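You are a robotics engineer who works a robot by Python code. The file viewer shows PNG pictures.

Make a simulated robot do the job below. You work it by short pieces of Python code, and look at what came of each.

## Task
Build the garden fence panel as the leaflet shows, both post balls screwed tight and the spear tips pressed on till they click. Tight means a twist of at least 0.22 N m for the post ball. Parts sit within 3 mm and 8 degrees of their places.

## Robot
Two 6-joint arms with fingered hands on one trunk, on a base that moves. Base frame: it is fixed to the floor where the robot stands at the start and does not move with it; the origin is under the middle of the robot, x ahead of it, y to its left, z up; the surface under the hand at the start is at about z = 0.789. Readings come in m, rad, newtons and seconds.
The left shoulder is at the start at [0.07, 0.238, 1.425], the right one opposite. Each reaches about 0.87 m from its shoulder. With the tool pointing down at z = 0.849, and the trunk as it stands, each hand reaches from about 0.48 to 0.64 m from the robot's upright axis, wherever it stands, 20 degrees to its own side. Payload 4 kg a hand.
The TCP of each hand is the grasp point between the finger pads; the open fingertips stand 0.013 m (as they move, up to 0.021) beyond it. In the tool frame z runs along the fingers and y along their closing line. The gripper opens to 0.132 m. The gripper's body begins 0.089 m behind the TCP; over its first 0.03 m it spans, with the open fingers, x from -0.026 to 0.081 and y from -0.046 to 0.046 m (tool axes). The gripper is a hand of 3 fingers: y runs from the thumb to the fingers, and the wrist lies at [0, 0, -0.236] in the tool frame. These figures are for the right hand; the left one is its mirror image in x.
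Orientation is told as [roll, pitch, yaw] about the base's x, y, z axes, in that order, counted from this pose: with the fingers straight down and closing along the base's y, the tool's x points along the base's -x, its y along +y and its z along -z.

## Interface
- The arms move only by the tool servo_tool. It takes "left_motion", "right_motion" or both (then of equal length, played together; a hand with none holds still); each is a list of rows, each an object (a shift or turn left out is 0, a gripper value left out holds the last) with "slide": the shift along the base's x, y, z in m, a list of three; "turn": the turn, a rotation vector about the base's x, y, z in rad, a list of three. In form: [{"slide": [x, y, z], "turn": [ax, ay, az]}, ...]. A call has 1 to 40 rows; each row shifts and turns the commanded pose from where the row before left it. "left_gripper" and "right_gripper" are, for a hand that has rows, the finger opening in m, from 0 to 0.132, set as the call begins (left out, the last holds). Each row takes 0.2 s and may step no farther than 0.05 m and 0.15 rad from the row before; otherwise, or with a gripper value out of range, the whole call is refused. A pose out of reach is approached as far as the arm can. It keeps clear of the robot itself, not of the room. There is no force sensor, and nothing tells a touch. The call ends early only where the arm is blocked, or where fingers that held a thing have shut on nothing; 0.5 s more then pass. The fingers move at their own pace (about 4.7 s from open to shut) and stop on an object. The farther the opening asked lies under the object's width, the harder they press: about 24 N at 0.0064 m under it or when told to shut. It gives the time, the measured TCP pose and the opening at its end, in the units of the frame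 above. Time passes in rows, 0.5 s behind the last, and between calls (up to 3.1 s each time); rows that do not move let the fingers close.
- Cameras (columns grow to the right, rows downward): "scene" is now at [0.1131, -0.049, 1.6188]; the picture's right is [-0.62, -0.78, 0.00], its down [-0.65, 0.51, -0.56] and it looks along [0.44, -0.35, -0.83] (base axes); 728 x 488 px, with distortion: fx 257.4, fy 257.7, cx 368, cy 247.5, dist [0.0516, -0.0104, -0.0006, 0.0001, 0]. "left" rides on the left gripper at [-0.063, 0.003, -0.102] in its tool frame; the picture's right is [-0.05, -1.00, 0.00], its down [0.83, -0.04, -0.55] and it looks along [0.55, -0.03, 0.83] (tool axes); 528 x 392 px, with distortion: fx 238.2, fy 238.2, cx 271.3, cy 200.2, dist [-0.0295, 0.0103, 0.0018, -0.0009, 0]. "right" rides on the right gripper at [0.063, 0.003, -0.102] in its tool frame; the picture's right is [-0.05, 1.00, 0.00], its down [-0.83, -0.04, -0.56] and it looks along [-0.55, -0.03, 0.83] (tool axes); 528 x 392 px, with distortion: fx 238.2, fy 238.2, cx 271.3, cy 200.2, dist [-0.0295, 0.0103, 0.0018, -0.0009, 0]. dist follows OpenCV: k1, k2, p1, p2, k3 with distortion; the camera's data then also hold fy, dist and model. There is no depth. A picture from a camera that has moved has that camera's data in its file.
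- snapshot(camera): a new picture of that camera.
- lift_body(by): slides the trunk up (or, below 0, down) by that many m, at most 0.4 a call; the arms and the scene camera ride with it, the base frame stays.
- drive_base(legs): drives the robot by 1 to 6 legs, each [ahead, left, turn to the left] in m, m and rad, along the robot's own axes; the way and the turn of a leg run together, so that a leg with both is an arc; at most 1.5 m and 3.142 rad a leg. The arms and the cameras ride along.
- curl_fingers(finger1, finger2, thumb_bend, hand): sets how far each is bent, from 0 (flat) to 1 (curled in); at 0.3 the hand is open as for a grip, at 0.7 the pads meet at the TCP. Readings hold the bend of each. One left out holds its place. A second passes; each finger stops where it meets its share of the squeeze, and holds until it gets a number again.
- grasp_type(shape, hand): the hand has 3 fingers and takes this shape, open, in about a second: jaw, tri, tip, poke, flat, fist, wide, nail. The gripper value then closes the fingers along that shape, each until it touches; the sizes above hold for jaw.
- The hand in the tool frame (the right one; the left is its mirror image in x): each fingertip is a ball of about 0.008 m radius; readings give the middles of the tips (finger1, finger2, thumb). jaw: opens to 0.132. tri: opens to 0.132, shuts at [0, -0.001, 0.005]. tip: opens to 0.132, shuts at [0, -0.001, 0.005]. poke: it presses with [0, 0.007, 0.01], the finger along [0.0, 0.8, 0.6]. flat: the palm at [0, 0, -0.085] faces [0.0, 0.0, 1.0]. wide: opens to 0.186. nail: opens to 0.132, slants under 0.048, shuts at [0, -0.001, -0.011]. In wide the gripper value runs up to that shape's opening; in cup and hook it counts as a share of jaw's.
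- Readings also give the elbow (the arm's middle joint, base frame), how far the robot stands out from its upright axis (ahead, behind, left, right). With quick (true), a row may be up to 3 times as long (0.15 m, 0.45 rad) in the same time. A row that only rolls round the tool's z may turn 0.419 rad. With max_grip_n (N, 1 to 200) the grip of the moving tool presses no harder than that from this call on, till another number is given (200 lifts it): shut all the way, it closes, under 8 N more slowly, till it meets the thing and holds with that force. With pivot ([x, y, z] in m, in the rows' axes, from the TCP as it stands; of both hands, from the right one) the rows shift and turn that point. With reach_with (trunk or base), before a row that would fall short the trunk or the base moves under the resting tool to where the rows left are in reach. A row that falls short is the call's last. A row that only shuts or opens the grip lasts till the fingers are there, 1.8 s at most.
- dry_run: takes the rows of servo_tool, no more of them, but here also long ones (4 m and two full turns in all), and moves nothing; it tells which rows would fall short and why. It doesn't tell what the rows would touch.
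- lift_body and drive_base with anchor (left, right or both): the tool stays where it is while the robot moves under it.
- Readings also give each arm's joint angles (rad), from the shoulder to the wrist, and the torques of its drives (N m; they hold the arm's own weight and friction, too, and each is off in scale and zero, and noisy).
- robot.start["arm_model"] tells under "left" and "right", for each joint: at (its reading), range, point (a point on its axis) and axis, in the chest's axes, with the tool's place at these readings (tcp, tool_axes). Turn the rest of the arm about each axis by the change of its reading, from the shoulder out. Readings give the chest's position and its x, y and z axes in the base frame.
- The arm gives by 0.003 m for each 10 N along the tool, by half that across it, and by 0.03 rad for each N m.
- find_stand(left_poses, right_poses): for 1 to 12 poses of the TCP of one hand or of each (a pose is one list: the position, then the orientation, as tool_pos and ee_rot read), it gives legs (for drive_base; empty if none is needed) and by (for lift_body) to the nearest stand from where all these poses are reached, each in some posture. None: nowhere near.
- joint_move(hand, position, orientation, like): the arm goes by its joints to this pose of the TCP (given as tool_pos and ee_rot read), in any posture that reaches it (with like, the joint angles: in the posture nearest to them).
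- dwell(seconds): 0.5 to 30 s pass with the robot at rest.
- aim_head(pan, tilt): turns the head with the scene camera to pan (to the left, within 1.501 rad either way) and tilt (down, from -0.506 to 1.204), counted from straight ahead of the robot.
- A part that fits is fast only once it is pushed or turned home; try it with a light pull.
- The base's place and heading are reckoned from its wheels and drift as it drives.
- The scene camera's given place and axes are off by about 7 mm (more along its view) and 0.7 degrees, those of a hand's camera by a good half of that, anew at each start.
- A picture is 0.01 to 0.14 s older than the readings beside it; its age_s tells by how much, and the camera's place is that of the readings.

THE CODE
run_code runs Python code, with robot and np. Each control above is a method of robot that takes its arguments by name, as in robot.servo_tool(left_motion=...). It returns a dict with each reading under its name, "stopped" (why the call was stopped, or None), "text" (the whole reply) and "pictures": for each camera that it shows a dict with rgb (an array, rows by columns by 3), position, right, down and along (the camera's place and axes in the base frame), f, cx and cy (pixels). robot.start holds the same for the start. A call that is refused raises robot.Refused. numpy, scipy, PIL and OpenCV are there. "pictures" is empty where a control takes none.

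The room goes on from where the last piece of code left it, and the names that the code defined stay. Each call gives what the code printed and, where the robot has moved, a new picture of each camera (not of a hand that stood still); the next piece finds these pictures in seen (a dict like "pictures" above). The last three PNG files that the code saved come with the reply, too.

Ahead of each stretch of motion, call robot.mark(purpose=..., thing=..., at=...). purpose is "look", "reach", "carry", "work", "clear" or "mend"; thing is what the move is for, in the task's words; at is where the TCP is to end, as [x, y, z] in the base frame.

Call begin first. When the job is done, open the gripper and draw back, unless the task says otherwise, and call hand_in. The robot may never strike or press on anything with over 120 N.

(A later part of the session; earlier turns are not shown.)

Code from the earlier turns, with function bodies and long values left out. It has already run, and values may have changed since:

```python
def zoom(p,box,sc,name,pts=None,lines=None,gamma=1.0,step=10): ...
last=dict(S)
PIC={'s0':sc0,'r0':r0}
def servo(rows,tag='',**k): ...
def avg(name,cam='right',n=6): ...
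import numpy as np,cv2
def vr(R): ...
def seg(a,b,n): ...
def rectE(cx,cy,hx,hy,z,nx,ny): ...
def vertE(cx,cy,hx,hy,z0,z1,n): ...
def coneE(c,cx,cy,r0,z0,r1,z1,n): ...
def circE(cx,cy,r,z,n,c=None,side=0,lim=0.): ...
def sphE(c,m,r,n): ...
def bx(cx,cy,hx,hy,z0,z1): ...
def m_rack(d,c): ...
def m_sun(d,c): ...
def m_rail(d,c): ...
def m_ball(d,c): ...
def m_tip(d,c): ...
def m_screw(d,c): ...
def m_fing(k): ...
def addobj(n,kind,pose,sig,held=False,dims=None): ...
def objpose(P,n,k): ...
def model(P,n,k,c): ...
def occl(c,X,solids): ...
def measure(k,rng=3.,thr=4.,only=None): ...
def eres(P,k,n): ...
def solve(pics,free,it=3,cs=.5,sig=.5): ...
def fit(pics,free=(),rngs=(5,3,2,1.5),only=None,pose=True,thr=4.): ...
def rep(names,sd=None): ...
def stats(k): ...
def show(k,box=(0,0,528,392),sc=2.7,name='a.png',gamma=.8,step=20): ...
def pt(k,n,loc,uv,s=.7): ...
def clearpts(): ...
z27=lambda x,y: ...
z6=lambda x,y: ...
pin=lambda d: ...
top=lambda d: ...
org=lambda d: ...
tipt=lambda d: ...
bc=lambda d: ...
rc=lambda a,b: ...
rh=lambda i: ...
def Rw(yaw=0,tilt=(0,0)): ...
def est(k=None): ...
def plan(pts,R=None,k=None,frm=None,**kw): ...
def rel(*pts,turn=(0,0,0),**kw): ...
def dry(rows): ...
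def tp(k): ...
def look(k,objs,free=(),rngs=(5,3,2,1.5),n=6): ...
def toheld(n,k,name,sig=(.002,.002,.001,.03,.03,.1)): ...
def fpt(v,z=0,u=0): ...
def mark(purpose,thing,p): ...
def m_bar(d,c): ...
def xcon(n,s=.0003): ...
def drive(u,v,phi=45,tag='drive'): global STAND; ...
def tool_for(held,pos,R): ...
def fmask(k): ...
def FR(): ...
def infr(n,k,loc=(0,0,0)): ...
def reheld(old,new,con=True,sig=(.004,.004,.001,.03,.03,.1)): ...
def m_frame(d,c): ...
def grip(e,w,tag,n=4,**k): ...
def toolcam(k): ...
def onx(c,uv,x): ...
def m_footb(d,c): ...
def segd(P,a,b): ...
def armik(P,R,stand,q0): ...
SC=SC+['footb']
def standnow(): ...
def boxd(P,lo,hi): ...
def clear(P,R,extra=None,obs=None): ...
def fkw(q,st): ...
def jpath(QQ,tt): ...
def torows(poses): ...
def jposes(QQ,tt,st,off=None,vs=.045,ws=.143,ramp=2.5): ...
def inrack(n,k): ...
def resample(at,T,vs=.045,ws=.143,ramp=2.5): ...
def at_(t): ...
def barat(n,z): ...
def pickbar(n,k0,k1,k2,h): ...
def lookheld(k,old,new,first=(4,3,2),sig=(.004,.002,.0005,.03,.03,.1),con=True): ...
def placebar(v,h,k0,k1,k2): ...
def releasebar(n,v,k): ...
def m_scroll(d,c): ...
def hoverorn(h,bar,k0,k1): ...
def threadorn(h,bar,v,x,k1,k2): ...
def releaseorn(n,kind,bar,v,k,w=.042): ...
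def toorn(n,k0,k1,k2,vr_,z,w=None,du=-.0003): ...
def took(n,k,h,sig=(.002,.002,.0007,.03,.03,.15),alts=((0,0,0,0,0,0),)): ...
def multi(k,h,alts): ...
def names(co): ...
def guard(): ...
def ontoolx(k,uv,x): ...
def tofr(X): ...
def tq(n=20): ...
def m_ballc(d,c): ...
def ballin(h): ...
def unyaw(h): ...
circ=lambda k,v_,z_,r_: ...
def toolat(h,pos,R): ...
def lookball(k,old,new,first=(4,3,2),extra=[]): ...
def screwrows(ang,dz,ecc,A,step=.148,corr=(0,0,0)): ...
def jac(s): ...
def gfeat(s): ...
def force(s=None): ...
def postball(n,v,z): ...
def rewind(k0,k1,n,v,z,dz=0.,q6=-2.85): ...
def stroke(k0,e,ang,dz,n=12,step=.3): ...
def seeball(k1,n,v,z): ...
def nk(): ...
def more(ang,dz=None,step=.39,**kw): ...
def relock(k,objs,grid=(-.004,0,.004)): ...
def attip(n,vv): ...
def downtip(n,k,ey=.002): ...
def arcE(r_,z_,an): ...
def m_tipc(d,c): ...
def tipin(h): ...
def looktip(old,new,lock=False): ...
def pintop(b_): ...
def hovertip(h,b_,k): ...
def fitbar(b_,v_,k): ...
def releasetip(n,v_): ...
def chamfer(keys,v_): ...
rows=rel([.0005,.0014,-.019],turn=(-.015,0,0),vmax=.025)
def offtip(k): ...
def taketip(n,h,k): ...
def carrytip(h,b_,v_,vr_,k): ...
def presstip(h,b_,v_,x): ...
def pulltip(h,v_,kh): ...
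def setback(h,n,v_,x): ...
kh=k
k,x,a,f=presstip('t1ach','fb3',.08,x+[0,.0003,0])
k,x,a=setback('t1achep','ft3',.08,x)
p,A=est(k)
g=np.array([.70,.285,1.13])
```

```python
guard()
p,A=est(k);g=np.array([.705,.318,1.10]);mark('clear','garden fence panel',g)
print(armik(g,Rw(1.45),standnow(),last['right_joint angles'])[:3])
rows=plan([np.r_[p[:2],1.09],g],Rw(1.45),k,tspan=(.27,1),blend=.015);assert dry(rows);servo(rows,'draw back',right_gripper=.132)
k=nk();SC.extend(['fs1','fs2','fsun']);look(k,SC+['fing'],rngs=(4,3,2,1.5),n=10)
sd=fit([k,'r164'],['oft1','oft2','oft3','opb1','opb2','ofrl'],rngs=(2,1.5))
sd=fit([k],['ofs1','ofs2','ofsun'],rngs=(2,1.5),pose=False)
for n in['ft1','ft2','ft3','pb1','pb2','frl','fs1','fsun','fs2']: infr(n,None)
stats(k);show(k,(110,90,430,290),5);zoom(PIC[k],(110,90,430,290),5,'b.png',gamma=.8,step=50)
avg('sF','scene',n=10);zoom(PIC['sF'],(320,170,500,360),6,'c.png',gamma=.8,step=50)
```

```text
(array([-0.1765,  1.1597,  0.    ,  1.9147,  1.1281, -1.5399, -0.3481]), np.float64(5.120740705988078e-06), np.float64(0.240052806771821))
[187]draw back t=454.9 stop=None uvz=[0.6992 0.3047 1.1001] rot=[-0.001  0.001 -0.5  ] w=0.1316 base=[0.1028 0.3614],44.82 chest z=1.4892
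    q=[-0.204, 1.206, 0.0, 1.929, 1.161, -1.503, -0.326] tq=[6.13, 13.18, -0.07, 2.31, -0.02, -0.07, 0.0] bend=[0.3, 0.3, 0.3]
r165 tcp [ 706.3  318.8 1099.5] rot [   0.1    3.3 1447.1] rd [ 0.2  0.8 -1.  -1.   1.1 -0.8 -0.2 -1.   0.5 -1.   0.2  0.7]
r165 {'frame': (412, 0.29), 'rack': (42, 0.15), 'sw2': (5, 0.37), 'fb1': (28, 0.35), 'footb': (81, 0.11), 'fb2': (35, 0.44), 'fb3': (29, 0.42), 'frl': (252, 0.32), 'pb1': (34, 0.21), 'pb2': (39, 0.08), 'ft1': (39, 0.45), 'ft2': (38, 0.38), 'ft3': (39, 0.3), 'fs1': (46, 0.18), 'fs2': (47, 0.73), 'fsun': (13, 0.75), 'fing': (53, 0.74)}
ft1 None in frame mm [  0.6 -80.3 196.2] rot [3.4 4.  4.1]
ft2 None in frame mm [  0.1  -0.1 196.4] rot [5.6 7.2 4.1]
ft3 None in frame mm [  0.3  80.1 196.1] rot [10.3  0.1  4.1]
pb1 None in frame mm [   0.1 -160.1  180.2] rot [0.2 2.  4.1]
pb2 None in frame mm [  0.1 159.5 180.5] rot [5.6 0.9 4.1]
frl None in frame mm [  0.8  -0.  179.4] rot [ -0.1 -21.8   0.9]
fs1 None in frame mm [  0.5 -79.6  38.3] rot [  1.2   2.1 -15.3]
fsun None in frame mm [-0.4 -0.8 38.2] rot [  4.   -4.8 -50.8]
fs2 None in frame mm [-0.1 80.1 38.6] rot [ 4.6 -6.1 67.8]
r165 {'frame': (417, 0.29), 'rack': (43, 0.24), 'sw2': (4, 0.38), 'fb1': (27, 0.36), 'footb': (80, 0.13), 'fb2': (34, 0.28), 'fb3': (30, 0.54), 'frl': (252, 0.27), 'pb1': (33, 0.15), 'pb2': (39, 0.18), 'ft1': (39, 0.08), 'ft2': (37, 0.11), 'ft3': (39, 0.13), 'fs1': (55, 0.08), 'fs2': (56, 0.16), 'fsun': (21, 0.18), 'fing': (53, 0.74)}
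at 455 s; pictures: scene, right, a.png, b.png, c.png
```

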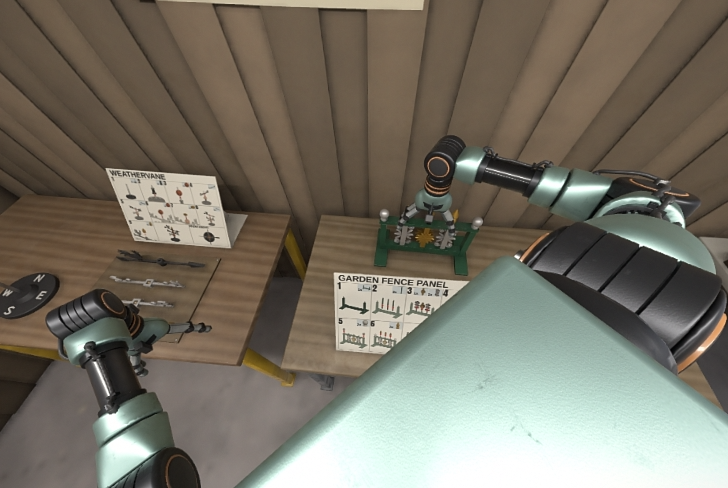

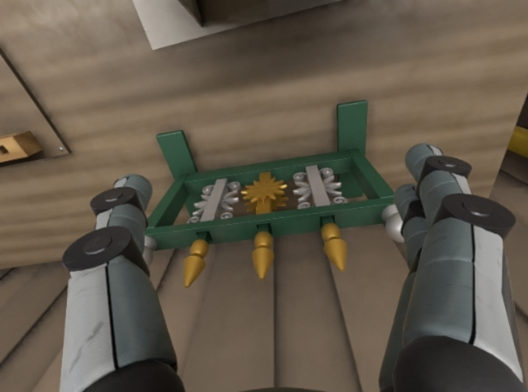

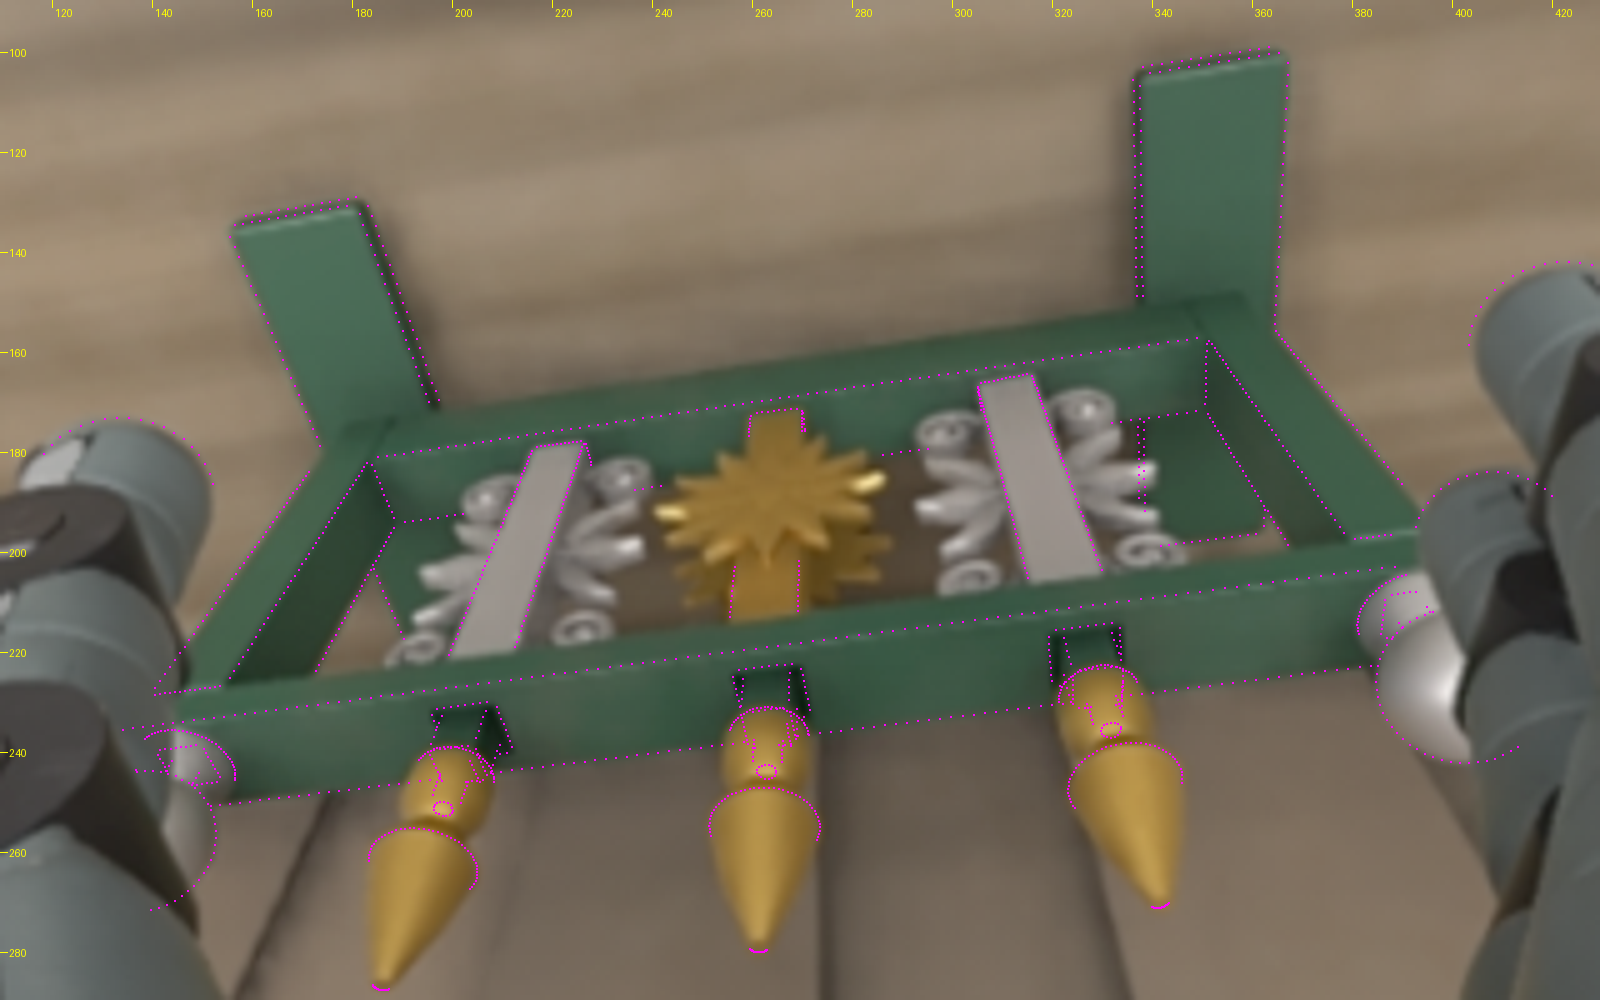

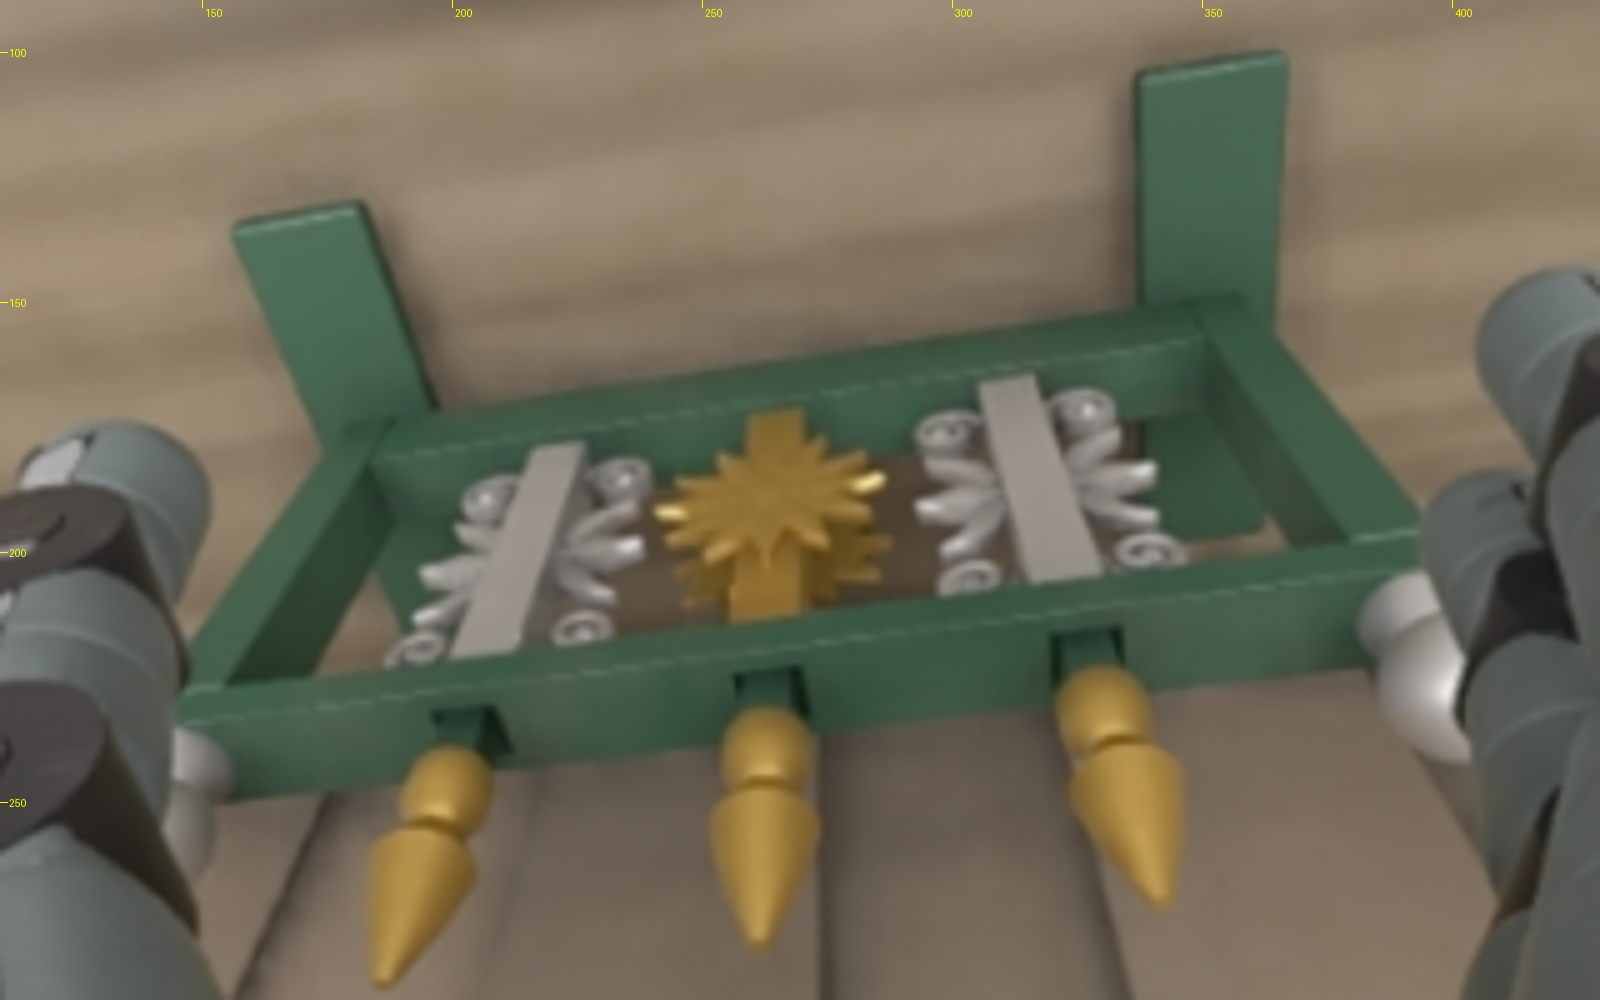

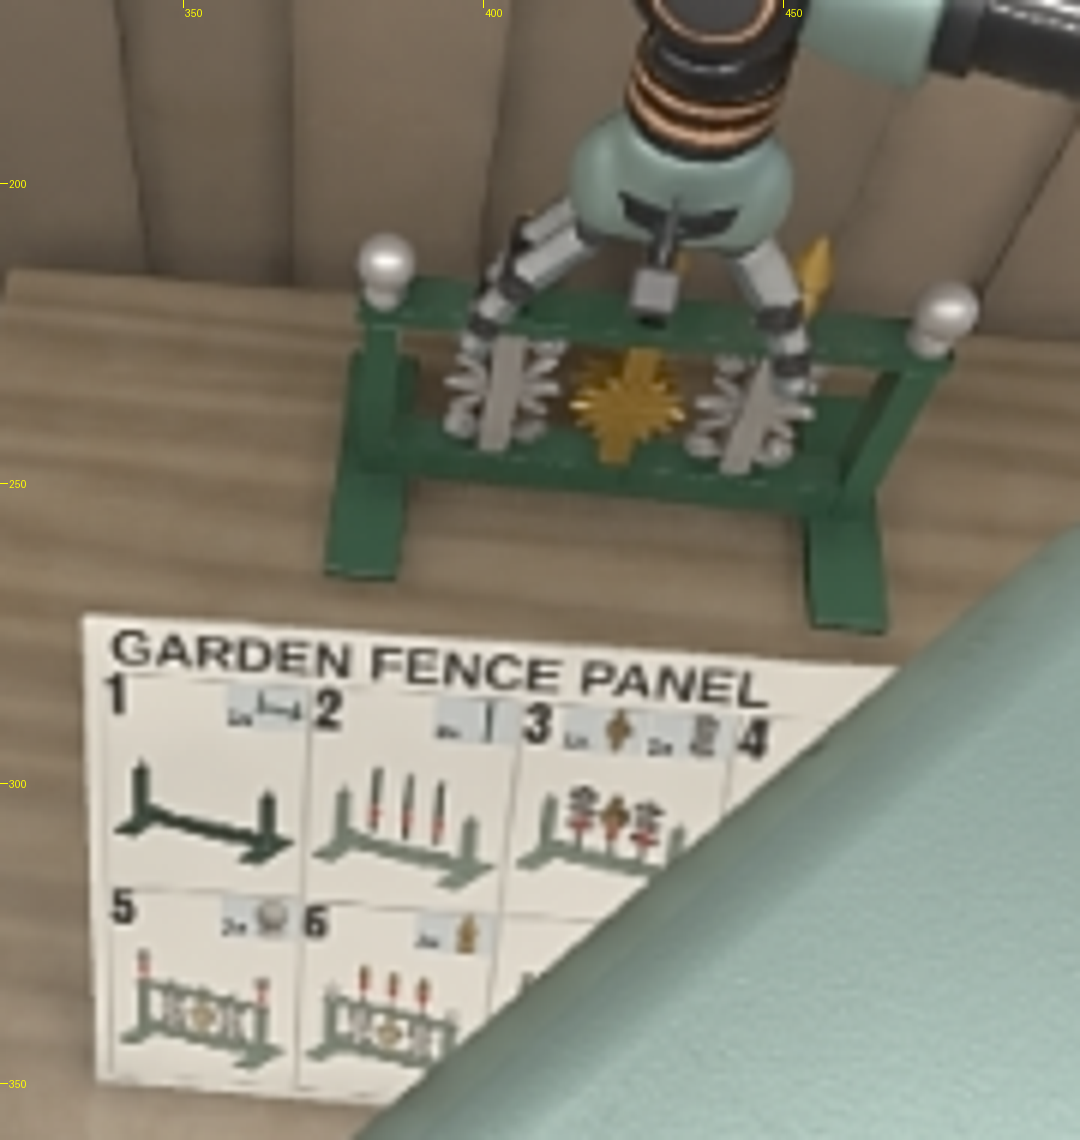

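Request:
hand_in()

```text
Handed in.
```

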